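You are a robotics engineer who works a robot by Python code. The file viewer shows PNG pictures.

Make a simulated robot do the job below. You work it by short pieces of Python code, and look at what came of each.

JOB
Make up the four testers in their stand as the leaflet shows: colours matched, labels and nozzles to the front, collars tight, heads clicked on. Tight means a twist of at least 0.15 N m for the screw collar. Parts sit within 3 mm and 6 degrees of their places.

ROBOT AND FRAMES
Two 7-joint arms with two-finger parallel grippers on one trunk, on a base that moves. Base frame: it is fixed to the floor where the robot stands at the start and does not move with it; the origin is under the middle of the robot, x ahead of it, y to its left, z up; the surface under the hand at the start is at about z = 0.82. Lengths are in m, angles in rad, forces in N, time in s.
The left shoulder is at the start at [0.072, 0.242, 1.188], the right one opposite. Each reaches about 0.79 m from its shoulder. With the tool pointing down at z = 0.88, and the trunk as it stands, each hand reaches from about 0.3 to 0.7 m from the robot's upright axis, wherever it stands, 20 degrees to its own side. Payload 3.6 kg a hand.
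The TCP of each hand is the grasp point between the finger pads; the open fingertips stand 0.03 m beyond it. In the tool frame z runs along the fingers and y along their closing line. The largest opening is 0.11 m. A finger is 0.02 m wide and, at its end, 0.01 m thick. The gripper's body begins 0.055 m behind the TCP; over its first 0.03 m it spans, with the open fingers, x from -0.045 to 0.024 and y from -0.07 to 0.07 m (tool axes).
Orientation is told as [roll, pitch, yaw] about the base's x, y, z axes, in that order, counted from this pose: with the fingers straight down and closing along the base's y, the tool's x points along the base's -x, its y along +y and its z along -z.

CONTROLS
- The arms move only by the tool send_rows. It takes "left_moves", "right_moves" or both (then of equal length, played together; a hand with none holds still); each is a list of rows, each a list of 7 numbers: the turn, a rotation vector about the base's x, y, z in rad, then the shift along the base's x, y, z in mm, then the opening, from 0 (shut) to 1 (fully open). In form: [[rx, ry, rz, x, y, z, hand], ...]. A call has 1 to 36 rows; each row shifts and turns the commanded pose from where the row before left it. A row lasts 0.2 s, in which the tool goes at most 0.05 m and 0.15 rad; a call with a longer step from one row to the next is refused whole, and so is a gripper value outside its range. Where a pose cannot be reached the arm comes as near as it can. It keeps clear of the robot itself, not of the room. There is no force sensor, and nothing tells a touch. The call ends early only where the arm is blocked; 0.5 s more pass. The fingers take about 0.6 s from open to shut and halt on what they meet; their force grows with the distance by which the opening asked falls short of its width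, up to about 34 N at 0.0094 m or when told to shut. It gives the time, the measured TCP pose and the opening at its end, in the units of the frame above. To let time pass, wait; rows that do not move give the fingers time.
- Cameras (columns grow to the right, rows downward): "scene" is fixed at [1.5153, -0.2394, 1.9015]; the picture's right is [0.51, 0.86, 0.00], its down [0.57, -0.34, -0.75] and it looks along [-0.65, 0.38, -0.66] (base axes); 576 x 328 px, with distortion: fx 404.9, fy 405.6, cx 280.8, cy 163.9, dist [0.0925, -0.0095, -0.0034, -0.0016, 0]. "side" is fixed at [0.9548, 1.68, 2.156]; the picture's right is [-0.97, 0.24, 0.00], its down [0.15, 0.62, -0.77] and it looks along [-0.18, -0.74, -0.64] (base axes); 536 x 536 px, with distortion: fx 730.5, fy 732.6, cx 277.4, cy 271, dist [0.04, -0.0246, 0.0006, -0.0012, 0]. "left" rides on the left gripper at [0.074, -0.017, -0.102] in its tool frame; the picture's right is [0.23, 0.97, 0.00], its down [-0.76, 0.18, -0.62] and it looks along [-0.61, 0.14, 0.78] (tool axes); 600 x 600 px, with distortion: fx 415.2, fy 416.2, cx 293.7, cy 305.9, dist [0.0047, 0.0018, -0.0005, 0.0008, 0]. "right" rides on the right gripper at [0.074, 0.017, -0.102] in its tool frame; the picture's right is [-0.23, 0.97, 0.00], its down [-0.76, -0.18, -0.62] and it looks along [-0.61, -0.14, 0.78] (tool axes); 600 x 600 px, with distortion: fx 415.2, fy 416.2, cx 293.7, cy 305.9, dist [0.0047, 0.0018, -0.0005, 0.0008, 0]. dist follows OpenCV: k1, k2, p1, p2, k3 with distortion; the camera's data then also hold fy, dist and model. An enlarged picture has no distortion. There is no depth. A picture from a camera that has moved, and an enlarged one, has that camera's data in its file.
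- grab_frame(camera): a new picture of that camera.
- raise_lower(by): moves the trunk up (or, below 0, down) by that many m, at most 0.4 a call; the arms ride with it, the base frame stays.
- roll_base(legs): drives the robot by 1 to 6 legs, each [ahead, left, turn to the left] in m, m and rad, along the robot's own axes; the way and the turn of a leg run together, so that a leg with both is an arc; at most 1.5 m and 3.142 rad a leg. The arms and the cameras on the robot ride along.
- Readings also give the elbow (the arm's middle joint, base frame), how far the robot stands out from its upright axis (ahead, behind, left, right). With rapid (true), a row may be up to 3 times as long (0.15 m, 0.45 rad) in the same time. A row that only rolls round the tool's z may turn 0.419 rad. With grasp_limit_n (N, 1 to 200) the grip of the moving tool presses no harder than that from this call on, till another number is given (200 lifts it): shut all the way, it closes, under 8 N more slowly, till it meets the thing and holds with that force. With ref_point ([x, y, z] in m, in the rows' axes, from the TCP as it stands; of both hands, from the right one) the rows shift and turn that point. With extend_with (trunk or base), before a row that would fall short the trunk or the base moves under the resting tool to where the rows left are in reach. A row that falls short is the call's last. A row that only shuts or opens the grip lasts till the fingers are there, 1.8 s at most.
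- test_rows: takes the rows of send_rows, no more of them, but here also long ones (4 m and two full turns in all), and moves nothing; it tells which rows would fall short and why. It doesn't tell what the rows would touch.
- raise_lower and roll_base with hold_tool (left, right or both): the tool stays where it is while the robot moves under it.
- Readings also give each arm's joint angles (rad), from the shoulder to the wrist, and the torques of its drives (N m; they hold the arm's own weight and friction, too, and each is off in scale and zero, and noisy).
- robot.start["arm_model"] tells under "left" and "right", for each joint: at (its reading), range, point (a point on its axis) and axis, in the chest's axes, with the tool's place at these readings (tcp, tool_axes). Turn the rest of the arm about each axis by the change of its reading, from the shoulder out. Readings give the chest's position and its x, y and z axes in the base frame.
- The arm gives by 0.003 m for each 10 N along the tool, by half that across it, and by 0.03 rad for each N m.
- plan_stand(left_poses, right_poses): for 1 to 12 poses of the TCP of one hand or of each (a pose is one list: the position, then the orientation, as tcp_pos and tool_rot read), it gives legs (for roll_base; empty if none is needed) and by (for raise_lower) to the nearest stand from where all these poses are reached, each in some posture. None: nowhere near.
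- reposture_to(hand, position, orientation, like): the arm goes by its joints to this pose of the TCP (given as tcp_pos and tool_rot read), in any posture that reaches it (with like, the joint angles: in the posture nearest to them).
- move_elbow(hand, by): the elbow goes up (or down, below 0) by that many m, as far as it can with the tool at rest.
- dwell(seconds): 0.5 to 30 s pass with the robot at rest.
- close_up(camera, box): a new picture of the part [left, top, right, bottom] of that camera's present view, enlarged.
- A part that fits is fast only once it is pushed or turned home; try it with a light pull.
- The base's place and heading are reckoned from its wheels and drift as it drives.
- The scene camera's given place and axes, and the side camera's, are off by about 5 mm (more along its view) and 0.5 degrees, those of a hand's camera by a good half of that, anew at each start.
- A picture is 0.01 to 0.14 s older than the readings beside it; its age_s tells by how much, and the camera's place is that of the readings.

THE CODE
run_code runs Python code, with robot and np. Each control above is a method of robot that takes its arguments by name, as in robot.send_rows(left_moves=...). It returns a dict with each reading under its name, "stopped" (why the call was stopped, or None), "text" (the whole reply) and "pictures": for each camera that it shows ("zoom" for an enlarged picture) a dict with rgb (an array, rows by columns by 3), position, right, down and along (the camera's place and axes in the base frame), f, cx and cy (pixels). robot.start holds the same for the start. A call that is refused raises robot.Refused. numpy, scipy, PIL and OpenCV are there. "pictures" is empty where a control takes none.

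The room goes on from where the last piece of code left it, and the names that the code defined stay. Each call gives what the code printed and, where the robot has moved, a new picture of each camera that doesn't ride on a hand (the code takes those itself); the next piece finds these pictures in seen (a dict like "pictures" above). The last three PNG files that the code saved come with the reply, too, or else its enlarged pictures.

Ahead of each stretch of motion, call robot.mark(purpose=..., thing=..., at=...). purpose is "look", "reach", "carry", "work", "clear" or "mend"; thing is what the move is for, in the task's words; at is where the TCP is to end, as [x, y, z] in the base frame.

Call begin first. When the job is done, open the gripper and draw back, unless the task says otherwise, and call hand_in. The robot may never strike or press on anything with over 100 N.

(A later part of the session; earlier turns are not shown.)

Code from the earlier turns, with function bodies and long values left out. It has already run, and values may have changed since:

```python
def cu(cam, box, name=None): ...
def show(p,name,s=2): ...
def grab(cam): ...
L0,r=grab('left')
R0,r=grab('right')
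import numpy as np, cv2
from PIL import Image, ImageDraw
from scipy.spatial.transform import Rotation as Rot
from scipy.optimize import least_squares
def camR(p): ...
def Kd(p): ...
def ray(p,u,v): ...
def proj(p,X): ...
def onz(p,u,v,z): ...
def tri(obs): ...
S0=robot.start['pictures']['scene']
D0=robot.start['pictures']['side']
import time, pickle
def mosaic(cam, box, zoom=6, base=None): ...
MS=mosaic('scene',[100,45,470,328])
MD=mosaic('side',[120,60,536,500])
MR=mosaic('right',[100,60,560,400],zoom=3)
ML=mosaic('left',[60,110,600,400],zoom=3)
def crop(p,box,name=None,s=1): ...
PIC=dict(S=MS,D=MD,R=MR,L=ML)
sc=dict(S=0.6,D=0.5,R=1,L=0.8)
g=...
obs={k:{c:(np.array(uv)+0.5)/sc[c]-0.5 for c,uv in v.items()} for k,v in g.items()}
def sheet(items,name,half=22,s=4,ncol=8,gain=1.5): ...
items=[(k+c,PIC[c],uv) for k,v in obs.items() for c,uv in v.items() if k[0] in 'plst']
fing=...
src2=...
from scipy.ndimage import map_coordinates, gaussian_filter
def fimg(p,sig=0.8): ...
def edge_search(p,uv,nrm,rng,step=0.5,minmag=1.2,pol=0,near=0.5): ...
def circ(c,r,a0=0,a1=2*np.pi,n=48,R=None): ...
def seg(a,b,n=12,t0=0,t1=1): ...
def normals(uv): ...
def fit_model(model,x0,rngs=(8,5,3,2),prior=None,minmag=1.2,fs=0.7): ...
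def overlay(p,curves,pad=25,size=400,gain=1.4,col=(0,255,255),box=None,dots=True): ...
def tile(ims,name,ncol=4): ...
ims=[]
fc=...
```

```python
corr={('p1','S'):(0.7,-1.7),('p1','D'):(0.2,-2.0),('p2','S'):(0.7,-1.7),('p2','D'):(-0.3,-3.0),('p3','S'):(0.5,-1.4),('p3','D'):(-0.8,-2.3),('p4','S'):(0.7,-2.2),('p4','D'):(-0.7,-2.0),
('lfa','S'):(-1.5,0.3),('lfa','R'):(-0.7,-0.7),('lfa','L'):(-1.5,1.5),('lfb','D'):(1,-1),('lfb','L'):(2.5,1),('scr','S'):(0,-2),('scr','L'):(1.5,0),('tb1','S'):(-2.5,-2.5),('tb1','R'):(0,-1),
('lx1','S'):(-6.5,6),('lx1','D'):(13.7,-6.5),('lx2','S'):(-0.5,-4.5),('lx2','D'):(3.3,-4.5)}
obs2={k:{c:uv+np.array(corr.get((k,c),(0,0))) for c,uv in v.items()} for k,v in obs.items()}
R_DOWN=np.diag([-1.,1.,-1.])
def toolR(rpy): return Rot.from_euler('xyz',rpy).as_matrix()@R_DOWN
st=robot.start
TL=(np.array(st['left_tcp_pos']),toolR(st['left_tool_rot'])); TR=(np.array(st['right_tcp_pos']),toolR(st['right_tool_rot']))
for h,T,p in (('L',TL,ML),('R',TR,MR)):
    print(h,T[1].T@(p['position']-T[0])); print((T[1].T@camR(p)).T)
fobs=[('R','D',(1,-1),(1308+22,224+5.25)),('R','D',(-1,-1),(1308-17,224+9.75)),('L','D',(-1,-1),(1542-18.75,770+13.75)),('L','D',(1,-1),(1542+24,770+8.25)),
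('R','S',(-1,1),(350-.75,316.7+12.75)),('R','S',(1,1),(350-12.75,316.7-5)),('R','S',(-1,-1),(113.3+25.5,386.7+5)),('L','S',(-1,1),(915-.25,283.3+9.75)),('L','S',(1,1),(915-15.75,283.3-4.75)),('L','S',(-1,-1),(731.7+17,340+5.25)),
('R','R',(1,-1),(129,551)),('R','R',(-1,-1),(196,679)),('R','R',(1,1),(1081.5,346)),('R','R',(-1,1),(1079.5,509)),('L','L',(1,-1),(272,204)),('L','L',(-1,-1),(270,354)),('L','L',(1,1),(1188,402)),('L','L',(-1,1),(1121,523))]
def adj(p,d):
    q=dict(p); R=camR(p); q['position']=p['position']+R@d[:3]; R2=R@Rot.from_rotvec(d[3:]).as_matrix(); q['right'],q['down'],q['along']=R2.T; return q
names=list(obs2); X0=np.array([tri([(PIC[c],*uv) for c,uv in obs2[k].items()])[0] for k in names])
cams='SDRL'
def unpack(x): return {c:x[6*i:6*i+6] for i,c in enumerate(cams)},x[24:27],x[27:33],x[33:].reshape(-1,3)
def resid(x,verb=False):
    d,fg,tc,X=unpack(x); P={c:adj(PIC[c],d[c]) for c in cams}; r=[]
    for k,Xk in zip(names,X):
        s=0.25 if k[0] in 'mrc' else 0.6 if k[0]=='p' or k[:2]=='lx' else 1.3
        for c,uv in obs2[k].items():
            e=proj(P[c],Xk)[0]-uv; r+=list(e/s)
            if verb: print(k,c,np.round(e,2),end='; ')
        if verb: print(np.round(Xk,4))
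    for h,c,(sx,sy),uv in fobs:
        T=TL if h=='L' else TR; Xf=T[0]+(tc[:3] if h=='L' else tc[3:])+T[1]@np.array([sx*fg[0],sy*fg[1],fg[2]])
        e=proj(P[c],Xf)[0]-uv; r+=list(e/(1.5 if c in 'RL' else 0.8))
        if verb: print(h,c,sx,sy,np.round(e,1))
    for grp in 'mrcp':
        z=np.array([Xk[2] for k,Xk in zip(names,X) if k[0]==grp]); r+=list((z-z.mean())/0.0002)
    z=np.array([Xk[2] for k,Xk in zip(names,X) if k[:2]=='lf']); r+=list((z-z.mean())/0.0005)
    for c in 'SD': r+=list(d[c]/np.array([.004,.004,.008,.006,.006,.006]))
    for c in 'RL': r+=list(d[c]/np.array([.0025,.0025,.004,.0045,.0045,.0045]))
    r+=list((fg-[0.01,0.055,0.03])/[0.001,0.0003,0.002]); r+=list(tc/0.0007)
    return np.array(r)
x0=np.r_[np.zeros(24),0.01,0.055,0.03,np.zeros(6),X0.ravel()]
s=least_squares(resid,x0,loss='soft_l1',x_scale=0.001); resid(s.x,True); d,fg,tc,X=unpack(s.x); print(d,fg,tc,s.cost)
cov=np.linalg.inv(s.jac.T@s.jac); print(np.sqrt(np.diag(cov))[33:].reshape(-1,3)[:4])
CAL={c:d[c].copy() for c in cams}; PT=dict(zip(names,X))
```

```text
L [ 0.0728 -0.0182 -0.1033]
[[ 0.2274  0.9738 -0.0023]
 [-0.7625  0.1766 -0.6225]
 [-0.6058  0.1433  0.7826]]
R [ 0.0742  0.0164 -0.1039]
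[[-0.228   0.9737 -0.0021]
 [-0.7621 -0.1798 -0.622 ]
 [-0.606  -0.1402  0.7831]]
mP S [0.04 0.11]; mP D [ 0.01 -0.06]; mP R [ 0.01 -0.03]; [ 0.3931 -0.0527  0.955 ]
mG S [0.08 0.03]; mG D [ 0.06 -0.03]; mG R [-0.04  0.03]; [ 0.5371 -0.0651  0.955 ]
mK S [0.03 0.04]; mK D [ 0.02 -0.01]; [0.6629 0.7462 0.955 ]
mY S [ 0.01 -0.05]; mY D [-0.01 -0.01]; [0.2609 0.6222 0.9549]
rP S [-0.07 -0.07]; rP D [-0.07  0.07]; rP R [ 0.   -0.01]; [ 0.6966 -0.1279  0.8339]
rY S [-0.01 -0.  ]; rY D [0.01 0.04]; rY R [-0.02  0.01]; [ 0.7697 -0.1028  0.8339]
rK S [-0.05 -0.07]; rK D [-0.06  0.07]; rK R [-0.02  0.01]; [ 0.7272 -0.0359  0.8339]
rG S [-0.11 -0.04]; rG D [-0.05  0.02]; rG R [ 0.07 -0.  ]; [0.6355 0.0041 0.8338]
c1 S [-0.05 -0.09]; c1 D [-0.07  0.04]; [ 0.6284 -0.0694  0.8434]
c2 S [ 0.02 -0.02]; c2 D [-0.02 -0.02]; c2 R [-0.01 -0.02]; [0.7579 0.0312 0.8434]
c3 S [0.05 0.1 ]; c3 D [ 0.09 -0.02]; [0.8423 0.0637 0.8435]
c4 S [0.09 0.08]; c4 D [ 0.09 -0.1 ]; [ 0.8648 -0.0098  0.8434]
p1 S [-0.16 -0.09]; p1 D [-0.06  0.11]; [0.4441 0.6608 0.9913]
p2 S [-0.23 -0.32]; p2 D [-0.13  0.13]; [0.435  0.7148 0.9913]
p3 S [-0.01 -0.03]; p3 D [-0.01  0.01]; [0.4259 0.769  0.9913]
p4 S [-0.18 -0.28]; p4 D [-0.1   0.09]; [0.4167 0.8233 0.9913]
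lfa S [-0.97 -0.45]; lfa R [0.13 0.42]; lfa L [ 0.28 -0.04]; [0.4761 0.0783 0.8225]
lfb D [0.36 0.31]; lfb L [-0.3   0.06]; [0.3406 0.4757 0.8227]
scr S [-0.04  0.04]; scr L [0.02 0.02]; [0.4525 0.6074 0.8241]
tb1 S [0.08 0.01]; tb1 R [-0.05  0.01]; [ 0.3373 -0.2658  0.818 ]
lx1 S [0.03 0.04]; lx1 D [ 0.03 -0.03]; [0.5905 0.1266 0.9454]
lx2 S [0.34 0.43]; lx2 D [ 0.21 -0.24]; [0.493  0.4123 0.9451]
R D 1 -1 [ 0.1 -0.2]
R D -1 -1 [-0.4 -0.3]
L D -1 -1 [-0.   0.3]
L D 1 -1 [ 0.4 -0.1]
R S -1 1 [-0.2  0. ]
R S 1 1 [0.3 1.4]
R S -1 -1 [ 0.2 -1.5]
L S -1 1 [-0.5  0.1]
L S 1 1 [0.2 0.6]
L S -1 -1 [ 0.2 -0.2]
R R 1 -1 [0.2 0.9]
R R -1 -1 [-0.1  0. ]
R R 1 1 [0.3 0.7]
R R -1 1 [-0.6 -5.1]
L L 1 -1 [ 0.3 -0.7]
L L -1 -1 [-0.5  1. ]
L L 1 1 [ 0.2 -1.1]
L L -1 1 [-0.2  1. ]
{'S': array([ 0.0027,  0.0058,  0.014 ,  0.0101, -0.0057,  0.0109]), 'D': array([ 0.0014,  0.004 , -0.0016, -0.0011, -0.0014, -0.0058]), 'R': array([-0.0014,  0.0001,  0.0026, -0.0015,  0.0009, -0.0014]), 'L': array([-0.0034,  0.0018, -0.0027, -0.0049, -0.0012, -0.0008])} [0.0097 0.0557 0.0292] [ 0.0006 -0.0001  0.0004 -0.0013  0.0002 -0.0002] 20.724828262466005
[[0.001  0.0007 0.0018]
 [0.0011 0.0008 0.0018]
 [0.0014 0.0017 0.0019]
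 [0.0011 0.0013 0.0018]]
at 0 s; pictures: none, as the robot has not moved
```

```python
CS=adj(MS,CAL['S']); CD=adj(MD,CAL['D']); CR=adj(MR,CAL['R']); CL=adj(ML,CAL['L'])
def t2(a,b): return tri([(CS,a[0]/.6,a[1]/.6),(CD,b[0]*2,b[1]*2)])
for n,a,b in [('pk1 back-left',(672,626),(334,703)),('pk1 front right',(751,624),(300,757)),('pk4 back right',(921,447),(494,985)),('pk4 front right',(961,478),(432,1005)),('top FL',(703,682),(245,707)),('top FR',(995,480),(417,1040)),('backboard R',(916,378),(556,936)),('backboard L',(622,565),(367,617)),('rack top',(836,279),(757,877)),('rack top2',(983,196),(937,1125)),('leafTL',(396,360),(529,358)),('leafTR',(692,171),(830,611)),('leafBR',(792,418),(655,919))]: print(n,*t2(a,b))
for uv in [(875,167),(1290,384),(26,595)]: print('table',onz(CS,uv[0]/.6,uv[1]/.6,0.82))
for uv in [(24,505),(380,1310),(1245,1120)]: print('table',onz(CD,uv[0]*2,uv[1]*2,0.82))
def Rz(a): return Rot.from_euler('z',a).as_matrix()
def stand_curves(x):
    cx,cy,z,a,w,pitch=x[:6]; R=Rz(a); out=[]
    for i in range(4):
        c=np.array([cx,cy,z])+R@np.array([0,(i-1.5)*pitch,0]); P=[c+R@np.array([sx*w/2,sy*w/2,0]) for sx,sy in((-1,-1),(1,-1),(1,1),(-1,1))]
        out+=[seg(P[j],P[(j+1)%4],12,0.1,0.9) for j in range(4)]
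    return out
a=t2((672,626),(334,703))[0]; b=t2((961,478),(432,1005))[0]; c=(a+b)/2
mod=lambda x:[(p,C) for p in (CS,CD) for C in stand_curves(x)]
xs,inf=fit_model(mod,[*c,np.radians(9.55),0.054,0.095],rngs=(10,6,3,2)); print(xs,np.degrees(xs[3]),inf['n'],inf['tot'],inf['med'],inf['inl'])
tile([overlay(p,stand_curves(xs),size=700,gain=1.2,col=(255,0,0)) for p in (CS,CD)],'a')
```

```text
pk1 back-left [0.7323 0.2469 0.8502] [np.float64(1.8), np.float64(1.8)]
pk1 front right [0.7728 0.3102 0.8528] [np.float64(0.1), np.float64(0.1)]
pk4 back right [0.6695 0.5994 0.8581] [np.float64(3.5), np.float64(3.5)]
pk4 front right [0.7224 0.6069 0.8545] [np.float64(0.5), np.float64(0.5)]
top FL [0.8082 0.2348 0.8526] [np.float64(0.6), np.float64(0.6)]
top FR [0.7411 0.6364 0.8526] [np.float64(0.1), np.float64(0.1)]
backboard R [0.6279 0.6156 0.9185] [np.float64(1.1), np.float64(1.1)]
backboard L [0.6946 0.2159 0.9167] [np.float64(2.2), np.float64(2.2)]
rack top [0.4744 0.6219 0.9515] [np.float64(0.7), np.float64(0.7)]
rack top2 [0.4331 0.8691 0.955 ] [np.float64(1.1), np.float64(1.1)]
leafTL [0.5166 0.0929 1.0852] [np.float64(0.5), np.float64(0.5)]
leafTR [0.3824 0.489  1.0855] [np.float64(0.4), np.float64(0.4)]
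leafBR [0.5217 0.5359 0.8236] [np.float64(1.1), np.float64(1.1)]
table [0.1371 0.9514 0.82  ]
table [0.7705 1.0592 0.82  ]
table [ 0.3419 -0.2651  0.82  ]
table [ 0.9751 -0.1548  0.82  ]
table [0.8114 0.8359 0.82  ]
table [0.1495 0.827  0.82  ]
[0.7267 0.4267 0.8514 0.1663 0.0533 0.1001] 9.529890544238249 383 384 0.21 0.95
at 0 s; pictures: a.png
```

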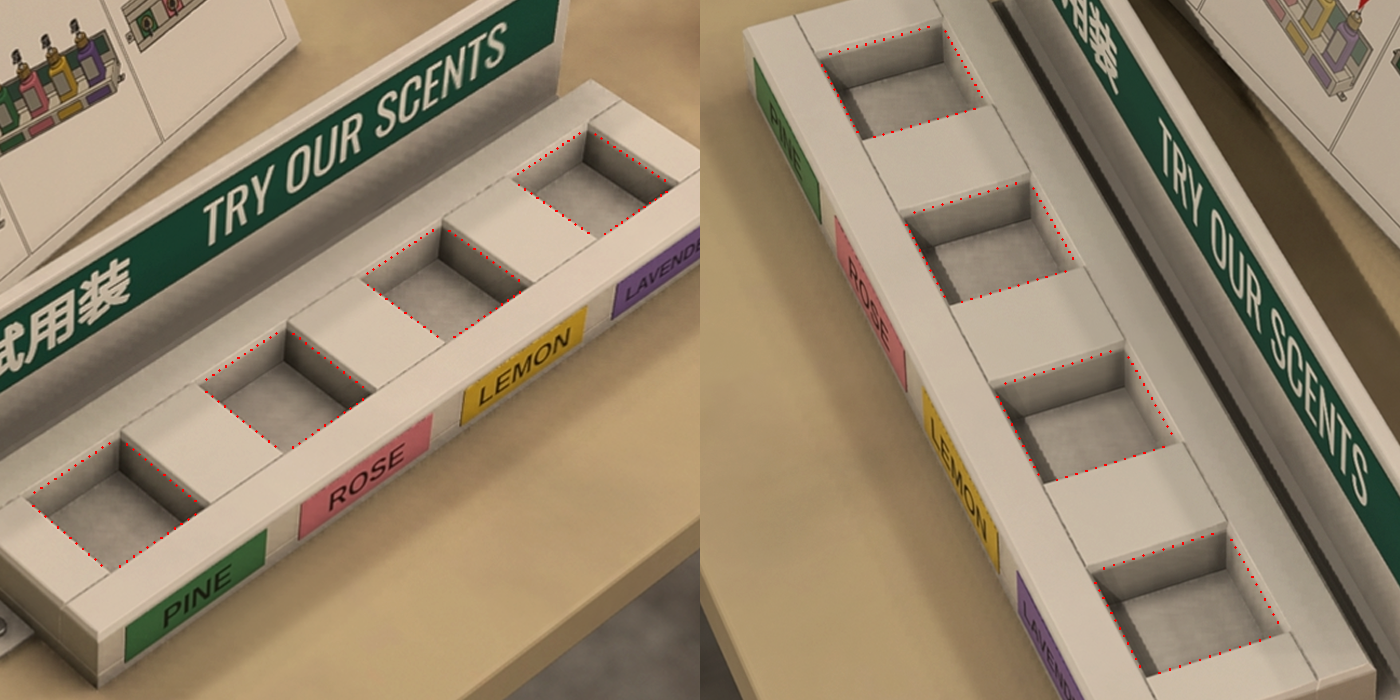

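```python
src3=r'''
def Rz(a): return Rot.from_euler('z',a).as_matrix()
def rbox_edges(p,c,R,h,rc,sel=None,n=14,t0=0.08,t1=0.92):
    """silhouette lines of a rounded box; sel keeps the choice fixed"""
    o=R.T@(p['position']-c); out=[]; newsel=[]
    for ax in range(3):
        i,j=[k for k in range(3) if k!=ax]
        for si in(-1,1):
            for sj in(-1,1):
                e=np.array([si*(h[i]-rc),sj*(h[j]-rc)]); d=np.array([o[i],o[j]])-e; D=np.linalg.norm(d); b=np.arctan2(d[1],d[0]); a=np.arccos(min(1,abs(rc)/D))
                for sg in(-1,1):
                    nn=np.array([np.cos(b+sg*a),np.sin(b+sg*a)]); key=(ax,si,sj,sg)
                    if (sel is None and nn[0]*si>=0 and nn[1]*sj>=0) or (sel is not None and key in sel):
                        A=np.zeros(3); A[i],A[j]=e+rc*nn; B=A.copy(); A[ax]=-(h[ax]-rc); B[ax]=h[ax]-rc
                        out.append(seg(c+R@A,c+R@B,n,t0,t1)); newsel.append(key)
    return out,newsel
def cyl_sil(p,c0,c1,r,n=10):
    c0=np.array(c0,float); c1=np.array(c1,float); a=(c1-c0)/np.linalg.norm(c1-c0); d=p['position']-c0; d=d-a*(d@a); D=np.linalg.norm(d); d/=D; s=np.cross(a,d)
    ca=r/D; sa=np.sqrt(1-ca*ca)
    return [seg(c0+r*(ca*d+sg*sa*s),c1+r*(ca*d+sg*sa*s),n) for sg in(-1,1)]
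def arc_near(p,c,r,half=1.4,n=20,far=False,R=None):
    d=p['position']-np.array(c); d=d if R is None else R.T@d; b=np.arctan2(d[1],d[0])+(np.pi if far else 0)
    return circ(c,r,b-half,b+half,n,R)
'''
open('vt3.py','w').write(src3); exec(src3)
# rough headings from label corners / body corners
def yaw_from(p,a,b,z=0.925):
    A=onz(p,*a,z); B=onz(p,*b,z); d=B-A; return np.degrees(np.arctan2(d[1],d[0])),np.linalg.norm(d)
print('P',yaw_from(CR,(612,122),(745,205)),'G',yaw_from(CR,(692,545),(767,617)),'K',yaw_from(CD,(571*2,1108*2),(606*2,1068*2)),'Y',yaw_from(CD,(1045*2,877*2),(1049*2,838*2)),yaw_from(CD,(981*2,871*2),(1045*2,878*2)))
```

```text
P (np.float64(47.3268772270591), np.float64(0.04784511959716597)) G (np.float64(31.042892565585138), np.float64(0.044079467059873464)) K (np.float64(-140.0483567148568), np.float64(0.04337252274614166)) Y (np.float64(-118.8444507434132), np.float64(0.04349327651222617)) (np.float64(157.9353709061927), np.float64(0.04846648855239535))
at 0 s; pictures: none, as the robot has not moved
```

```python
ZT=0.8197
Bn='PGKY'; yaw0=np.radians([137,121,130,158]); views={'P':[CS,CR],'G':[CS,CR,CD],'K':[CS,CD],'Y':[CS,CD]}
sels={}
def bmod(x,ret=False):
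    hw,rc,zs=x[4:7]; out=[]; per=[]
    for i,b in enumerate(Bn):
        c=np.array([*PT['m'+b][:2],(zs+ZT)/2])
        for j,p in enumerate(views[b]):
            C,sel=rbox_edges(p,c,Rz(x[i]),[hw,hw,(zs-ZT)/2],rc,sels.get((b,j))); sels[(b,j)]=sel
            out+=[(p,k) for k,s_ in zip(C,sel) if not (s_[0]<2 and s_[2]==-1)]; per.append((p,C))
    return per if ret else out
xb,inf=fit_model(bmod,[*yaw0,0.025,0.003,0.93],rngs=(10,6,3,2)); print(np.degrees(xb[:4]),xb[4:],inf['n'],inf['tot'],inf['med'],inf['inl'])
tile([overlay(p,C,size=300,pad=30) for p,C in bmod(xb,True)],'a',5)
print('floor',onz(CS,0,0,0.83))
xf,inf=fit_model(lambda x:[(CD,C) for k,C in enumerate(stand_curves([xs[0],xs[1],x[0],xs[3],0.052,xs[5]])) if k%4==0]+[(CS,C[5:]) for k,C in enumerate(stand_curves([xs[0],xs[1],x[0],xs[3],0.052,xs[5]])) if k%4==3],[0.828],rngs=(8,4,2)); print(xf,inf['med'])
```

```text
[136.6939 116.2778 130.8279 153.1718] [0.0259 0.0053 0.9281] 484 518 0.38 0.83
floor [-1.0688  0.0211  0.83  ]
[0.8308] 0.34
at 0 s; pictures: a.png
```

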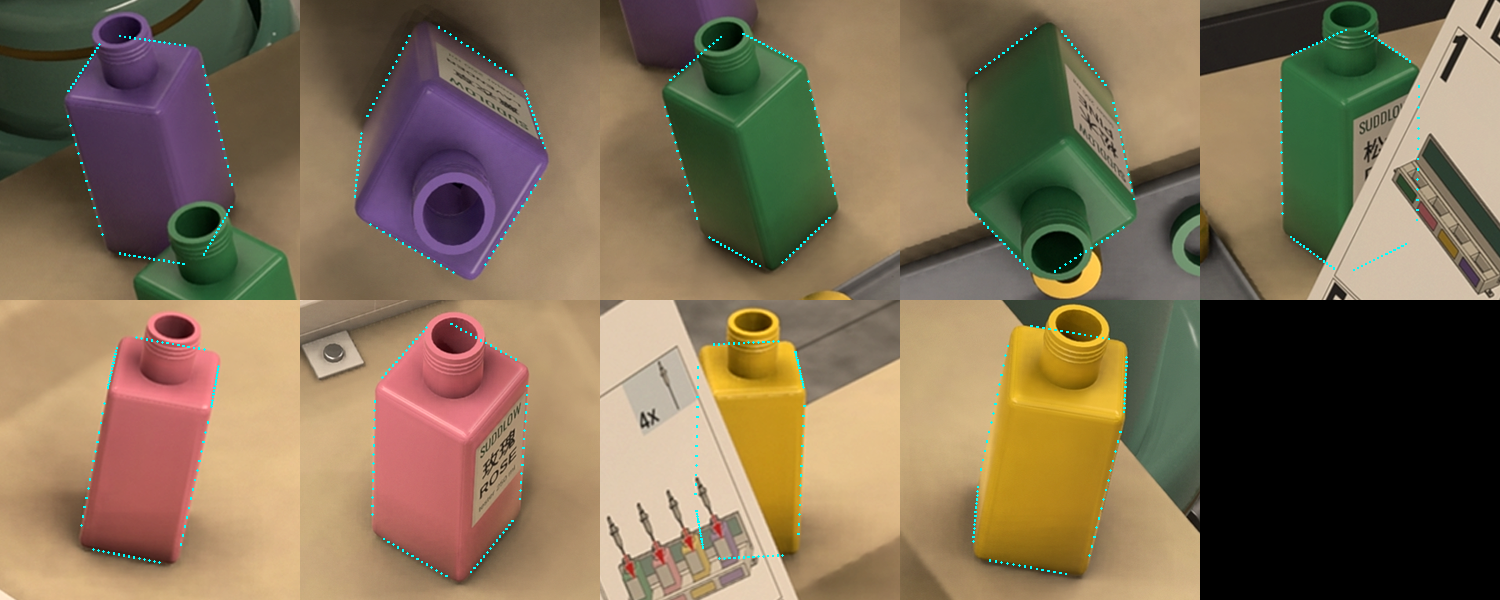

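```python
sels={}
xb,inf=fit_model(bmod,[*np.radians([136.7,116.3,130.8,159]),0.025,0.003,0.928],rngs=(4,3,2,2)); print(np.degrees(xb[:4]),xb[4:],inf['n'],inf['tot'],inf['med'],inf['inl'])
ims=[overlay(p,C,size=300,pad=30) for p,C in bmod(xb,True)]
# neck
def nmod(x):
    out=[]
    for b,p in (('K',CD),('K',CS),('Y',CD),('G',CD),('G',CR)):
        c=PT['m'+b][:2]; out+=[(p,arc_near(p,[*c,x[0]],x[1]))]+[(p,k) for k in cyl_sil(p,[*c,x[0]+0.002],[*c,x[0]+0.01],x[1])]
    return out
xn,inf=fit_model(nmod,[0.928,0.013],rngs=(6,3,2)); print('neck base z, r',xn,inf['med'])
# pumps
def pmod(x,ks=('p1','p2','p3','p4'),ps=None):
    zf,rf,zb,rb,rs,zf0=x; out=[]
    for k in ks:
        c=PT[k][:2]
        for p in ps or (CS,CD):
            out+=[(p,arc_near(p,[*c,zf],rf,2.2)),(p,arc_near(p,[*c,zf],rb,1.3)),(p,arc_near(p,[*c,zb],rb,1.5)),(p,arc_near(p,[*c,zf0],rf,1.0))]
            out+=[(p,C) for C in cyl_sil(p,[*c,zf+0.003],[*c,zb-0.001],rb)+cyl_sil(p,[*c,zb+0.006],[*c,PT[k][2]-0.002],rs)]
    return out
xp,inf=fit_model(pmod,[0.955,0.013,0.971,0.007,0.004,0.953],rngs=(6,4,2,2)); print('pump flange z,r, boss z,r, stem r, flange bottom',xp,inf['med'],inf['inl'])
ims=ims[-2:]+[overlay(p,[C for _,C in pmod(xp,('p4',),(p,))],size=300,pad=30) for p in (CS,CD)]
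tile(ims,'a',4)
tile([crop(MS,(1320,270,1660,640),s=2),crop(MD,(280,920,720,1200),s=2)],'b')
for a,b in [((842,340),(798,1013)),((873,321),(834,1066)),((903,303),(873,1119)),((935,286),(911,1176))]: print('tube end',*t2(a,b))
```

```text
[136.6923 116.2602 130.8619 153.1708] [0.0259 0.0054 0.9281] 485 518 0.37 0.82
neck base z, r [0.9278 0.0131] 0.28
pump flange z,r, boss z,r, stem r, flange bottom [0.9559 0.0131 0.9708 0.0069 0.0041 0.9559] 0.25 0.98
tube end [0.4449 0.6624 0.8322] [np.float64(0.6), np.float64(0.6)]
tube end [0.4352 0.7167 0.8318] [np.float64(0.2), np.float64(0.2)]
tube end [0.425  0.7703 0.832 ] [np.float64(0.1), np.float64(0.1)]
tube end [0.418  0.8254 0.8331] [np.float64(0.7), np.float64(0.7)]
at 0 s; pictures: a.png, b.png
```

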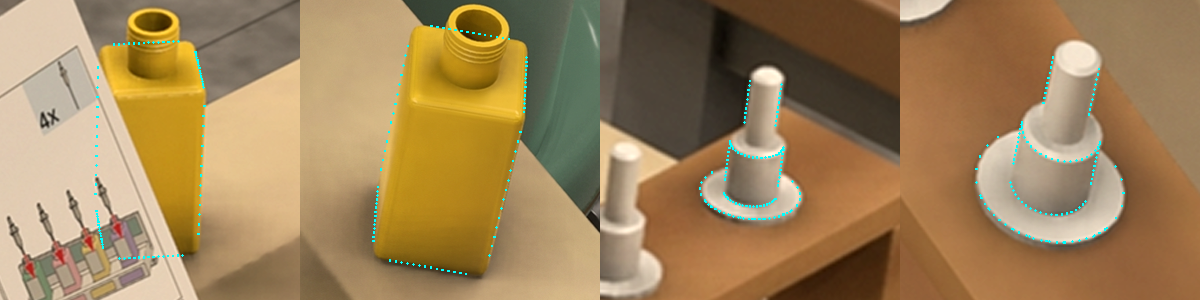

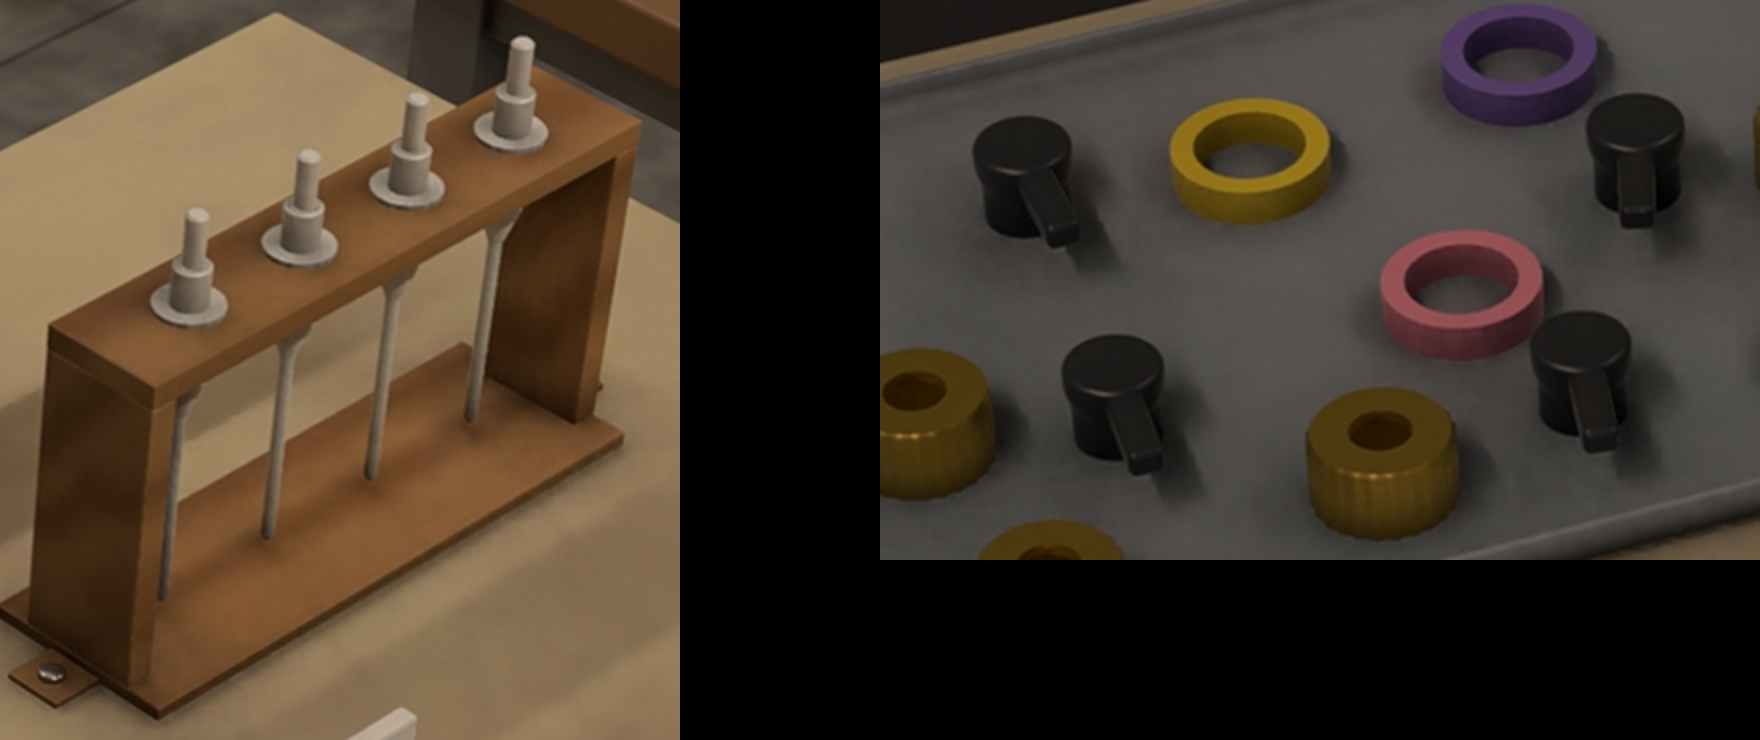

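```python
src4=r'''
AM=robot.start['arm_model']
def rotm(a,t):
    K=np.array([[0,-a[2],a[1]],[a[2],0,-a[0]],[-a[1],a[0],0]]); return np.eye(3)+np.sin(t)*K+(1-np.cos(t))*K@K
_M={}
for h in('left','right'):
    m=AM[h]; ax=np.array(m['axis']); ax/=np.linalg.norm(ax,axis=1)[:,None]; U,_,Vt=np.linalg.svd(np.array(m['tool_axes']).T)
    _M[h]=(np.array(m['at']),np.array(m['range']),np.array(m['point']),ax,np.array(m['tcp']),U@Vt)
def fk(h,q,full=False):
    at,rg,pt,ax,tcp,Rt=_M[h]; R=np.eye(3); t=np.zeros(3); P=[];A=[]
    for i in range(7):
        P.append(R@pt[i]+t); A.append(R@ax[i]); Ri=rotm(ax[i],q[i]-at[i]); t=t+R@(pt[i]-Ri@pt[i]); R=R@Ri
    p=R@tcp+t
    return (p,R@Rt,np.array(P),np.array(A)) if full else (p,R@Rt)
def ik(h,p,R,q0,it=80,center=0.05):
    rg=_M[h][1]; q=np.array(q0,float); mid=rg.mean(1); hw=(rg[:,1]-rg[:,0])/2
    for k in range(it):
        pp,RR,P,A=fk(h,q,True); e=np.r_[p-pp,0.3*Rot.from_matrix(R@RR.T).as_rotvec()]
        J=np.vstack([np.cross(A,pp-P).T,0.3*A.T]); Jp=J.T@np.linalg.inv(J@J.T+1e-4*np.eye(6))
        z=(q-mid)/hw; g=-center*z**5*3*(k<it-10)
        dq=Jp@e+(np.eye(7)-np.linalg.pinv(J)@J)@g; dq*=min(1,0.4/np.abs(dq).max()); q=np.clip(q+dq,rg[:,0],rg[:,1])
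        if np.abs(dq).max()<1e-4: break
    pp,RR=fk(h,q); err=np.linalg.norm(p-pp)+0.3*np.linalg.norm(Rot.from_matrix(R@RR.T).as_rotvec())
    return q,err,np.minimum(q-rg[:,0],rg[:,1]-q)
CH_R=np.array(robot.start['chest axes']).T; CH_P=np.array([0.0501,0.0023,1.1899])
def to_chest(pw,Rw,base,dz=0):
    B=Rz(base[2]); pl=B.T@(np.array(pw)-[base[0],base[1],0]); return CH_R.T@(pl-CH_P-[0,0,dz]),CH_R.T@B.T@Rw
'''
open('vt4.py','w').write(src4); exec(src4)
AS=xs[3]; C0=np.array([xs[0],xs[1],0]); U=Rz(AS)[:,0]; V=Rz(AS)[:,1]
def W(u,v,z): return C0+u*U+v*V+[0,0,z]
def uvz(P): d=np.array(P)-C0; return np.array([d@U,d@V,d[2]])
for k in PT: print(k,uvz(PT[k]))
for P in ([0.7705,1.0592,.82],[0.9751,-0.1548,.82],[0.3419,-0.2651,.82]): print('table',uvz(P))
for h in('left','right'):
    q=np.array(st[h+'_joint angles']); p,R,P,A=fk(h,q,True); print(h,CH_R@p+st['chest position'],P)
    q2=q.copy(); q2[3]=0.035; _,_,P,_=fk(h,q2,True); print(np.linalg.norm(P[5]-P[1]))
def Ry(yaw): return Rz(yaw)@R_DOWN
Q0={h:np.array(st[h+'_joint angles']) for h in('left','right')}
def chk(h,pw,yaw,base,dz=0,q0=None):
    p,R=to_chest(pw,Ry(yaw),base,dz); return ik(h,p,R,Q0[h] if q0 is None else q0)
for h,P,y in(('left',[0.261,0.622,0.93],-25),('right',[0.393,-0.053,0.93],-43)):
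    q,e,m=chk(h,P,np.radians(y),(0,0,0)); print(h,q,e,m.min())
```

```text
mP [-0.4084 -0.4175  0.955 ]
mG [-0.2684 -0.4536  0.955 ]
mK [-0.01    0.3257  0.955 ]
mY [-0.4271  0.27    0.9549]
rP [-0.1215 -0.542   0.8339]
rY [-0.0453 -0.5293  0.8339]
rK [-0.0761 -0.4564  0.8339]
rG [-0.16   -0.4017  0.8338]
c1 [-0.1791 -0.473   0.8434]
c2 [-0.0347 -0.3952  0.8434]
c3 [ 0.0539 -0.3771  0.8435]
c4 [ 0.0639 -0.4533  0.8434]
p1 [-0.2399  0.2776  0.9913]
p2 [-0.24    0.3324  0.9913]
p3 [-0.24    0.3874  0.9913]
p4 [-0.2401  0.4424  0.9913]
lfa [-0.3049 -0.3021  0.8225]
lfb [-0.3727  0.1122  0.8227]
scr [-0.2405  0.2236  0.8241]
tb1 [-0.4987 -0.6185  0.818 ]
lx1 [-0.184  -0.2734  0.9454]
lx2 [-0.2329  0.0245  0.9451]
table [0.1479 0.6165 0.82  ]
table [ 0.1487 -0.6146  0.82  ]
table [-0.4941 -0.6186  0.82  ]
left [0.3379 0.2826 1.139 ] [[0.0194 0.1735 0.0002]
 [0.0194 0.2416 0.0002]
 [0.0495 0.3287 0.0165]
 [0.1409 0.5215 0.0714]
 [0.1942 0.4541 0.1158]
 [0.2627 0.2819 0.1789]
 [0.2706 0.2819 0.1245]]
0.6009134279611892
right [ 0.3424 -0.0557  1.228 ] [[ 0.0194 -0.1738  0.0002]
 [ 0.0194 -0.2419  0.0002]
 [ 0.0848 -0.2784  0.0562]
 [ 0.243  -0.3372  0.198 ]
 [ 0.261  -0.2492  0.2338]
 [ 0.2545 -0.0564  0.2676]
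 [ 0.2623 -0.0564  0.2132]]
0.6009394259014973
left [ 1.3857  1.9112 -1.5761  1.7521  2.0494 -1.4718 -0.1791] 1.6016610949752384e-09 0.6544570821944382
right [ 1.8057  0.3768 -1.8916  1.9753 -2.0477  1.5141 -1.2422] 5.3852220669745035e-11 0.5379713989971282
at 0 s; pictures: none, as the robot has not moved
```

```python
src5=r'''
from scipy.spatial.transform import Slerp
def rv(R): return Rot.from_matrix(R).as_rotvec()
def path(start,wps,v=0.2,w=0.62,blend=0.04,acc=0.5,vend=None,n=None):
    """start,wps: (p,R,open[,v]); rounded polyline, eased; returns poses per row"""
    P=[np.array(start[0],float)]+[np.array(k[0],float) for k in wps]; Rs=[start[1]]+[k[1] for k in wps]; O=[start[2]]+[k[2] for k in wps]; Vs=[(k[3] if len(k)>3 else v) for k in wps]
    # state vector: position, accumulated rotation vector (piecewise), opening
    L=[max(np.linalg.norm(P[i+1]-P[i]),np.linalg.norm(rv(Rs[i+1]@Rs[i].T))*v/w,1e-6) for i in range(len(wps))]
    S=np.r_[0,np.cumsum(L)]; m=max(200,int(S[-1]/0.0005)); s=np.linspace(0,S[-1],m)
    def lin(sv):
        i=min(max(np.searchsorted(S,sv,side='right')-1,0),len(L)-1); t=(sv-S[i])/L[i]
        return P[i]+t*(P[i+1]-P[i]),Rot.from_rotvec(t*rv(Rs[i+1]@Rs[i].T)).as_matrix()@Rs[i],O[i]+t*(O[i+1]-O[i]),Vs[i]
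    bl=blend if hasattr(blend,'__len__') else [blend]*len(L)
    def at(sv):
        p,R,o,vv=lin(sv)
        for i in range(1,len(L)):
            b=min(bl[i-1],L[i-1]/2,L[i]/2)
            if b>0 and abs(sv-S[i])<b:
                t=(sv-S[i]+b)/(2*b); a,Ra,_,_=lin(S[i]-b); c,Rc,_,_=lin(S[i]+b)
                p=(1-t)**2*a+2*t*(1-t)*P[i]+t*t*c
                R=Rot.from_rotvec((1-t)**2*rv(Ra@Rs[i].T)+t*t*rv(Rc@Rs[i].T)).as_matrix()@Rs[i]
        return p,R,o,vv
    vm=np.array([Vs[min(max(np.searchsorted(S,x,side='right')-1,0),len(L)-1)] for x in s],float); ds=s[1]-s[0]; vm[0]=0.01; vm[-1]=0.005
    for i in range(1,m): vm[i]=min(vm[i],np.sqrt(vm[i-1]**2+2*acc*ds))
    for i in range(m-2,-1,-1): vm[i]=min(vm[i],np.sqrt(vm[i+1]**2+2*acc*ds))
    T=np.r_[0,np.cumsum(ds/((vm[1:]+vm[:-1])/2))]; N=max(1,int(np.ceil(T[-1]/0.2))); N=max(N,n or 0)
    return [at(np.interp(T[-1]*(k+1)/N,T,s))[:3] for k in range(N)]
def torows(start,poses):
    rows=[]; p,R=start[0],start[1]
    for q,Q,o in poses:
        rows.append([*map(float,rv(Q@R.T)),*map(float,(q-p)*1000),float(np.clip(o,0,1))]); p,R=q,Q
    return rows
LOG=[]
def note_read(r):
    global LAST
    LAST=r
    for h in('left','right'):
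        if h+'_tcp_pos' in r: READ[h]=(np.array(r[h+'_tcp_pos']),toolR(r[h+'_tool_rot']))
def report(r,hands):
    for h in hands:
        print(h,'read',np.array(r[h+'_tcp_pos']),'-cmd mm',np.round((READ[h][0]-CMD[h][0])*1000,1),'rot',np.round(rv(READ[h][1]@CMD[h][1].T),3),'open',r[h+'_opening'],'q',np.round(r[h+'_joint angles'],2),'tq',r[h+'_joint torques'])
    print('t',r['time'],'stopped',r['stopped'])
def play(poses,test=False,quiet=False,**kw):
    N=max(len(v) for v in poses.values())
    for h in poses: poses[h]=poses[h]+[poses[h][-1]]*(N-len(poses[h]))
    rows={h:torows(CMD[h],poses[h]) for h in poses}
    if test:
        if N>36:
            k=int(np.ceil(N/36)); rows={h:torows(CMD[h],poses[h][::-1][::k][::-1]) for h in poses}
        r=robot.test_rows(**{h+'_moves':rows[h] for h in rows}); print('TEST',N,'rows:',r['text'][:900]); return r
    for a in range(0,N,36):
        r=robot.send_rows(**{h+'_moves':rows[h][a:a+36] for h in rows},**kw); note_read(r)
        for h in poses: CMD[h]=poses[h][min(a+36,N)-1]
        LOG.append((dict(CMD),{k:v for k,v in r.items() if k!='pictures'}))
        if r['stopped']: print('STOPPED',r['text'][:1200]); break
    if not quiet: report(r,poses)
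    return r
def go(test=False,v=0.2,blend=0.04,sync=True,acc=0.5,quiet=False,kw={},**wps):
    poses={h:path(CMD[h],w,v=v,blend=blend,acc=acc) for h,w in wps.items()}
    if sync and len(poses)>1:
        N=max(len(p) for p in poses.values()); poses={h:path(CMD[h],w,v=v,blend=blend,acc=acc,n=N) for h,w in wps.items()}
    return play(poses,test=test,quiet=quiet,**kw)
def grip(limit=None,**op):
    kw={} if limit is None else dict(grasp_limit_n=limit)
    return play({h:[(CMD[h][0],CMD[h][1],o)] for h,o in op.items()},**kw)
'''
open('vt5.py','w').write(src5); exec(src5)
READ={}; note_read(st)
CMD={'left':(np.array([0.3380,0.2822,1.1391]),R_DOWN.copy(),1.0),'right':(np.array([0.3438,-0.0565,1.2285]),R_DOWN.copy(),1.0)}
print('plate',*t2((207,343),(857,423)))
print('col',onz(CD,1044*2,600*2,0.72),onz(CD,877*2,570*2,0.72))
yP=np.radians(136.7-180); yY=np.radians(156-180)
hovL=np.array([*PT['mY'][:2],1.005]); hovR=np.array([*PT['mP'][:2],1.005])
wl=[(np.array([0.268,0.47,1.14]),Ry(yY*0.6),0.9),(hovL+[0,0,0.09],Ry(yY),0.8),(hovL,Ry(yY),0.8)]
wr=[(hovR+[0,0,0.08],Ry(yP),0.8),(hovR,Ry(yP),0.8)]
go(test=True,blend=0.07,left=wl+[(hovL-[0,0,0.085],Ry(yY),0.8)],right=wr+[(hovR-[0,0,0.085],Ry(yP),0.8)]);
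```

```text
plate [0.1471 0.0015 0.8976] [np.float64(2.4), np.float64(2.4)]
col [-0.0359  0.1134  0.72  ] [0.114 0.027 0.72 ]
TEST 16 rows: left hand would fall short: row 4, 5, 6, 7, 8, 9, 10 (row 4: joint 1, 5 at its end (1 is at the shoulder); short by 0.037 m and 0.052 rad; another posture of the arm reaches the last pose; with extend_with the robot looks for a place from which the rows are in reach)
at 0 s; pictures: scene, side
```

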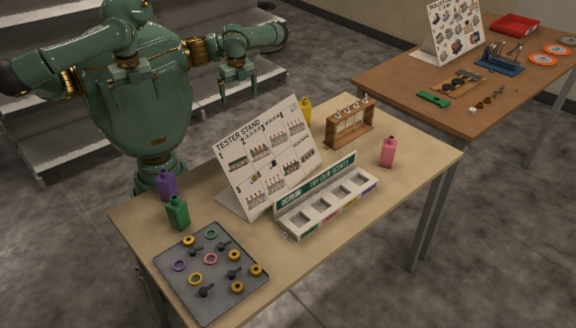

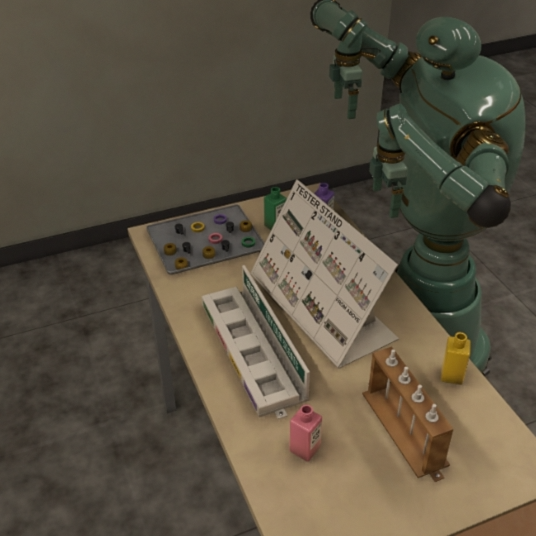

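```python
def best(h,pw,yaw,base,dz,branch,n=6,seed=0):
    p,R=to_chest(pw,Ry(yaw),base,dz); out=None
    rng=np.random.default_rng(seed)
    for q7 in (-2,0,2):
        q0=np.array([1.6,0.9,-1.5,1.6,-1.8,1.7,q7]) if branch>0 else np.array([1.6,1.0,-1.5,1.6,2.3,-1.7,q7])
        q,e,m=ik(h,p,R,q0,it=60)
        if e<1e-3 and np.sign(q[5])==branch and (out is None or m.min()>out[1]): out=(q,m.min())
    return out
def basepose(u0,v0,dh=0): b=W(u0,v0,0); return (b[0],b[1],AS+np.pi+dh)
def phi(deg): return AS+np.pi+np.radians(deg)   # yaw for tool x at 'deg' from the stand's front normal
for br in (1,-1):
    print('branch',br)
    print(' yellow pick',best('left',[0.261,0.622,0.92],yY,(0,0,0),0,br), best('left',[0.261,0.622,1.1],yY,(0,0,0),0,br))
    for dz in (0,0.08):
        B=basepose(0.37,-0.12)
        for nm,uv,z,ph in [('pk1',(0,-.15),0.93,0),('pk4',(0,.15),0.98,0),('pk1hi',(0,-.15),1.07,0),('pk4hi',(0,.15),1.07,0),('green',(-.268,-.454),0.92,107),('greenhi',(-.268,-.454),1.03,107),('c1',(-.179,-.473),.855,0),('c3',(.054,-.377),.855,0),('rP',(-.12,-.54),.855,0)]:
            o=best('left',W(*uv,z),phi(ph),B,dz,br); print('  ',dz,nm,None if o is None else (np.round(o[0],2),round(o[1],2)))
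```

```text
branch 1
 yellow pick (array([ 1.1254,  1.9048, -1.4368,  1.7443, -1.8205,  1.3218,  2.1769]), np.float64(0.6608544992462737)) (array([ 0.9403,  2.0806, -0.8603,  1.7189, -1.8089,  1.8449,  1.8997]), np.float64(0.48507678348433103))
   0 pk1 (array([ 1.84,  0.28, -1.92,  1.99, -2.01,  1.46, -1.86]), np.float64(0.52))
   0 pk4 None
   0 pk1hi (array([ 2.1 ,  0.33, -1.72,  1.99, -1.75,  1.69, -2.04]), np.float64(0.52))
   0 pk4hi None
   0 green (array([ 1.65,  0.5 , -1.78,  0.74, -1.92,  1.64, -1.54]), np.float64(0.7))
   0 greenhi (array([ 1.87,  0.52, -1.84,  0.79, -1.93,  1.86, -1.62]), np.float64(0.72))
   0 c1 None
   0 c3 (array([ 1.51,  1.12, -1.93,  2.35, -2.47,  1.5 , -2.26]), np.float64(0.16))
   0 rP (array([ 1.03,  1.05, -1.05,  1.51, -2.43,  1.76,  2.98]), np.float64(0.02))
   0.08 pk1 (array([ 1.67,  0.24, -2.01,  1.9 , -2.16,  1.37, -1.82]), np.float64(0.56))
   0.08 pk4 None
   0.08 pk1hi (array([ 1.96,  0.3 , -1.84,  2.02, -1.89,  1.55, -1.93]), np.float64(0.49))
   0.08 pk4hi None
   0.08 green (array([ 1.48,  0.38, -1.73,  0.48, -1.89,  1.51, -1.61]), np.float64(0.44))
   0.08 greenhi (array([ 1.71,  0.52, -1.79,  0.77, -1.93,  1.7 , -1.55]), np.float64(0.74))
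   0.08 c1 None
   0.08 c3 (array([ 1.33,  1.03, -1.98,  2.17, -2.58,  1.32, -2.17]), np.float64(0.28))
   0.08 rP (array([ 0.87,  0.93, -0.99,  1.34, -2.47,  1.59,  2.98]), np.float64(0.02))
branch -1
 yellow pick (array([ 1.2676,  1.9007, -1.5291,  1.7441,  2.044 , -1.3832, -0.196 ]), np.float64(0.6649091475391335)) (array([ 1.0887,  2.0242, -0.909 ,  1.7188,  2.488 , -1.973 ,  0.0178]), np.float64(0.37429836477887646))
   0 pk1 (array([ 1.69,  0.32, -1.77,  1.99,  1.97, -1.67,  2.19]), np.float64(0.52))
   0 pk4 None
   0 pk1hi (array([ 2.09,  0.33, -1.71,  1.99,  2.41, -1.7 ,  2.13]), np.float64(0.45))
   0 pk4hi None
   0 green (array([ 1.55,  0.51, -1.47,  0.73,  2.01, -1.77,  2.64]), np.float64(0.36))
   0 greenhi (array([ 1.79,  0.53, -1.62,  0.79,  2.27, -1.97,  2.76]), np.float64(0.24))
   0 c1 (array([ 1.27,  0.82, -1.3 ,  1.31,  1.82, -1.72,  0.98]), np.float64(1.04))
   0 c3 (array([ 1.12,  1.14, -1.49,  2.35,  1.59, -1.71,  1.76]), np.float64(0.16))
   0 rP (array([ 1.19,  1.08, -1.29,  1.51,  1.83, -1.64,  0.9 ]), np.float64(1.01))
   0.08 pk1 (array([ 1.39,  0.32, -1.71,  1.9 ,  1.73, -1.74,  2.16]), np.float64(0.62))
   0.08 pk4 None
   0.08 pk1hi (array([ 1.89,  0.32, -1.77,  2.02,  2.15, -1.64,  2.17]), np.float64(0.49))
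   0.08 pk4hi None
   0.08 green (array([ 1.38,  0.37, -1.29,  0.48,  1.78, -1.63,  2.45]), np.float64(0.44))
   0.08 greenhi (array([ 1.61,  0.53, -1.52,  0.77,  2.09, -1.82,  2.69]), np.float64(0.32))
   0.08 c1 (array([ 1.19,  0.73, -1.39,  1.12,  1.72, -1.47,  0.82]), np.float64(1.08))
   0.08 c3 (array([ 0.87,  1.06, -1.44,  2.17,  1.34, -1.56,  1.64]), np.float64(0.34))
   0.08 rP (array([ 1.03,  0.98, -1.25,  1.34,  1.68, -1.46,  0.77]), np.float64(1.18))
at 0 s; pictures: none, as the robot has not moved
```

```python
def margin(h,x,y,z,dz,br):
    p,R=to_chest([x,y,z],Ry(0),(0,0,0),dz)
    q0=np.array([1.7,0.5,-1.7,1.6,-1.8,1.7,0]) if br>0 else np.array([1.7,0.5,-1.6,1.6,2.1,-1.7,0])
    q,e,m=ik(h,p,R,q0,it=50)
    return q,e,m
_save=_M['left'][1].copy(); _M['left'][1][6]=[-30,30]
for z,dz in((0.98,0),(1.10,0),(1.10,0.1)):
    print('z',z,'dz',dz,' y:',np.arange(-0.3,0.61,0.1).round(1))
    for x in (0.25,0.3,0.35,0.4,0.45,0.5,0.55,0.6):
        s=''
        for y in np.arange(-0.3,0.61,0.1):
            q,e,m=margin('left',x,y,z,dz,-1); s+=' %4.2f(%d,%+.1f)'%(m.min(),m.argmin()+1,(q[6]+np.pi)%(2*np.pi)-np.pi) if e<1e-3 else '      --     '
        print(x,s)
_M['left'][1][6]=_save[6]
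```

```text
z 0.98 dz 0  y: [-0.3 -0.2 -0.1  0.   0.1  0.2  0.3  0.4  0.5  0.6]
0.25       --           --      0.22(2,+2.6) 0.23(4,+2.6)      --           --           --           --      0.27(4,+0.7) 0.57(2,+0.4)
0.3       --           --      0.28(2,+2.5) 0.36(4,+2.4) 0.11(4,+2.3)      --           --      0.14(4,+1.2) 0.39(4,+0.8) 0.72(5,+0.5)
0.35       --           --      0.31(2,+2.3) 0.51(4,+2.3) 0.28(4,+2.2) 0.16(4,+2.0) 0.17(4,+1.6) 0.30(4,+1.3) 0.54(4,+0.9) 0.71(5,+0.5)
0.4       --           --      0.32(2,+2.2) 0.63(2,+2.1) 0.46(4,+2.0) 0.35(4,+1.8) 0.36(4,+1.6) 0.48(4,+1.2) 0.71(4,+0.9) 0.71(5,+0.5)
0.45       --           --      0.29(2,+2.0) 0.61(2,+2.0) 0.66(4,+1.9) 0.56(4,+1.7) 0.56(4,+1.5) 0.68(4,+1.2) 0.72(5,+0.8) 0.72(5,+0.5)
0.5       --           --      0.22(2,+1.8) 0.56(2,+1.8) 0.71(5,+1.7) 0.72(5,+1.6) 0.72(5,+1.4) 0.72(5,+1.1) 0.72(5,+0.8) 0.76(5,+0.4)
0.55       --           --      0.06(2,+1.6) 0.47(2,+1.7) 0.72(5,+1.6) 0.72(5,+1.5) 0.72(5,+1.3) 0.73(5,+1.0) 0.75(5,+0.7) 0.40(4,+0.2)
0.6       --           --           --      0.30(2,+1.4) 0.63(2,+1.4) 0.74(5,+1.3) 0.74(5,+1.1) 0.77(5,+0.9) 0.58(4,+0.5)      --     
z 1.1 dz 0  y: [-0.3 -0.2 -0.1  0.   0.1  0.2  0.3  0.4  0.5  0.6]
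0.25       --           --      0.26(2,+2.6) 0.30(4,+2.5) 0.04(4,+2.4)      --           --      0.07(4,+1.3) 0.32(5,+0.8) 0.37(5,+0.5)
0.3       --           --      0.30(2,+2.4) 0.35(5,+2.4) 0.18(4,+2.3) 0.05(4,+2.1) 0.06(4,+1.9) 0.12(5,+1.6) 0.30(5,+1.0) 0.37(5,+0.7)
0.35       --           --      0.32(2,+2.3) 0.36(5,+2.3) 0.34(4,+2.1) 0.22(4,+2.0) 0.23(4,+1.8) 0.20(5,+1.6) 0.25(5,+1.2) 0.35(5,+0.9)
0.4       --           --      0.31(2,+2.2) 0.37(5,+2.1) 0.36(5,+2.0) 0.34(5,+1.9) 0.31(5,+1.7) 0.29(5,+1.4) 0.32(5,+1.2) 0.41(5,+0.8)
0.45       --           --      0.27(2,+2.1) 0.38(5,+2.0) 0.37(5,+1.9) 0.36(5,+1.7) 0.35(5,+1.6) 0.35(5,+1.3) 0.39(5,+1.1) 0.47(5,+0.7)
0.5       --           --      0.19(2,+1.9) 0.40(5,+1.9) 0.38(5,+1.8) 0.38(5,+1.6) 0.38(5,+1.5) 0.39(5,+1.2) 0.43(5,+1.0) 0.55(5,+0.6)
0.55       --           --           --      0.44(2,+1.8) 0.41(5,+1.7) 0.40(5,+1.5) 0.41(5,+1.4) 0.43(5,+1.1) 0.49(5,+0.8)      --     
0.6       --           --           --      0.23(2,+1.5) 0.48(5,+1.5) 0.45(5,+1.4) 0.45(5,+1.2) 0.50(5,+1.0) 0.41(4,+0.6)      --     
z 1.1 dz 0.1  y: [-0.3 -0.2 -0.1  0.   0.1  0.2  0.3  0.4  0.5  0.6]
0.25       --           --      0.22(2,+2.6) 0.23(4,+2.6)      --           --           --           --      0.27(4,+0.8) 0.56(2,+0.4)
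0.3       --           --      0.28(2,+2.5) 0.36(4,+2.4) 0.11(4,+2.3)      --           --      0.14(4,+1.3) 0.39(4,+0.9) 0.66(5,+0.5)
0.35       --           --      0.31(2,+2.3) 0.51(4,+2.3) 0.28(4,+2.2) 0.16(4,+2.0) 0.16(4,+1.7) 0.30(4,+1.3) 0.54(4,+0.9) 0.67(5,+0.6)
0.4       --           --      0.32(2,+2.2) 0.63(2,+2.1) 0.46(4,+2.0) 0.35(4,+1.8) 0.36(4,+1.6) 0.48(4,+1.3) 0.67(5,+0.9) 0.67(5,+0.6)
0.45       --           --      0.29(2,+2.0) 0.61(2,+2.0) 0.66(4,+1.9) 0.55(4,+1.7) 0.56(4,+1.5) 0.67(5,+1.2) 0.67(5,+0.9) 0.68(5,+0.5)
0.5       --           --      0.22(2,+1.9) 0.56(2,+1.9) 0.66(5,+1.8) 0.66(5,+1.6) 0.67(5,+1.4) 0.67(5,+1.1) 0.68(5,+0.8) 0.73(5,+0.5)
0.55       --           --      0.06(2,+1.6) 0.47(2,+1.7) 0.67(5,+1.6) 0.67(5,+1.5) 0.67(5,+1.3) 0.68(5,+1.0) 0.71(5,+0.7) 0.40(4,+0.3)
0.6       --           --           --      0.30(2,+1.5) 0.63(2,+1.5) 0.70(5,+1.3) 0.70(5,+1.1) 0.73(5,+0.9) 0.58(4,+0.5)      --
at 0 s; pictures: none, as the robot has not moved
```

```python
for via in ([0.335,0.50,1.135],[0.32,0.52,1.125],[0.345,0.56,1.14]):
    wl=[(np.array(via),Ry(yY*0.6),0.9),(hovL+[0,0,0.06],Ry(yY),0.8),(hovL,Ry(yY),0.8)]
    go(test=True,blend=0.07,left=wl+[(hovL-[0,0,0.085],Ry(yY),0.8),(hovL+[0,0,0.0],Ry(yY),0.8)]);
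# cross reach (other hand out of the way)
for y in (-0.06,-0.10,-0.13):
    go(test=True,left=[(np.array([0.43,0.2,1.05]),Ry(0.26),1),(np.array([0.43,y,1.05]),Ry(0.26),1),(np.array([0.43,y,0.93]),Ry(0.26),1)],right=[(np.array([0.40,-0.45,1.1]),Ry(-0.8),1),(np.array([0.40,-0.45,1.0]),Ry(-0.8),1)],sync=False);
    go(test=True,right=[(np.array([0.38,-0.1,1.05]),Ry(-1),1),(np.array([0.38,-y,1.05]),Ry(-2.88),1),(np.array([0.38,-y,0.93]),Ry(-2.88),1)],left=[(np.array([0.45,0.45,1.1]),Ry(0),1)],sync=False);
```

```text
TEST 18 rows: left hand would fall short: row 5, 6, 7, 8, 9 (row 5: joint 1, 5 at its end (1 is at the shoulder); short by 0.01 m and 0.017 rad; another posture of the arm reaches the last pose; with extend_with the robot looks for a place from which the rows are in reach)
TEST 17 rows: left hand would fall short: row 5, 6, 7 (row 5: joint 1, 5 at its end (1 is at the shoulder); short by 0.031 m and 0.035 rad; another posture of the arm reaches the last pose; with extend_with the robot looks for a place from which the rows are in reach)
TEST 18 rows: left hand would fall short: row 5, 6, 7, 8, 9 (row 5: joint 1, 5 at its end (1 is at the shoulder); short by 0.008 m and 0.0 rad; another posture of the arm reaches the last pose; with extend_with the robot looks for a place from which the rows are in reach)
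TEST 16 rows: every row is in reach
TEST 29 rows: every row is in reach
TEST 17 rows: every row is in reach
TEST 29 rows: every row is in reach
TEST 17 rows: every row is in reach
TEST 29 rows: every row is in reach
at 0 s; pictures: scene, side
```

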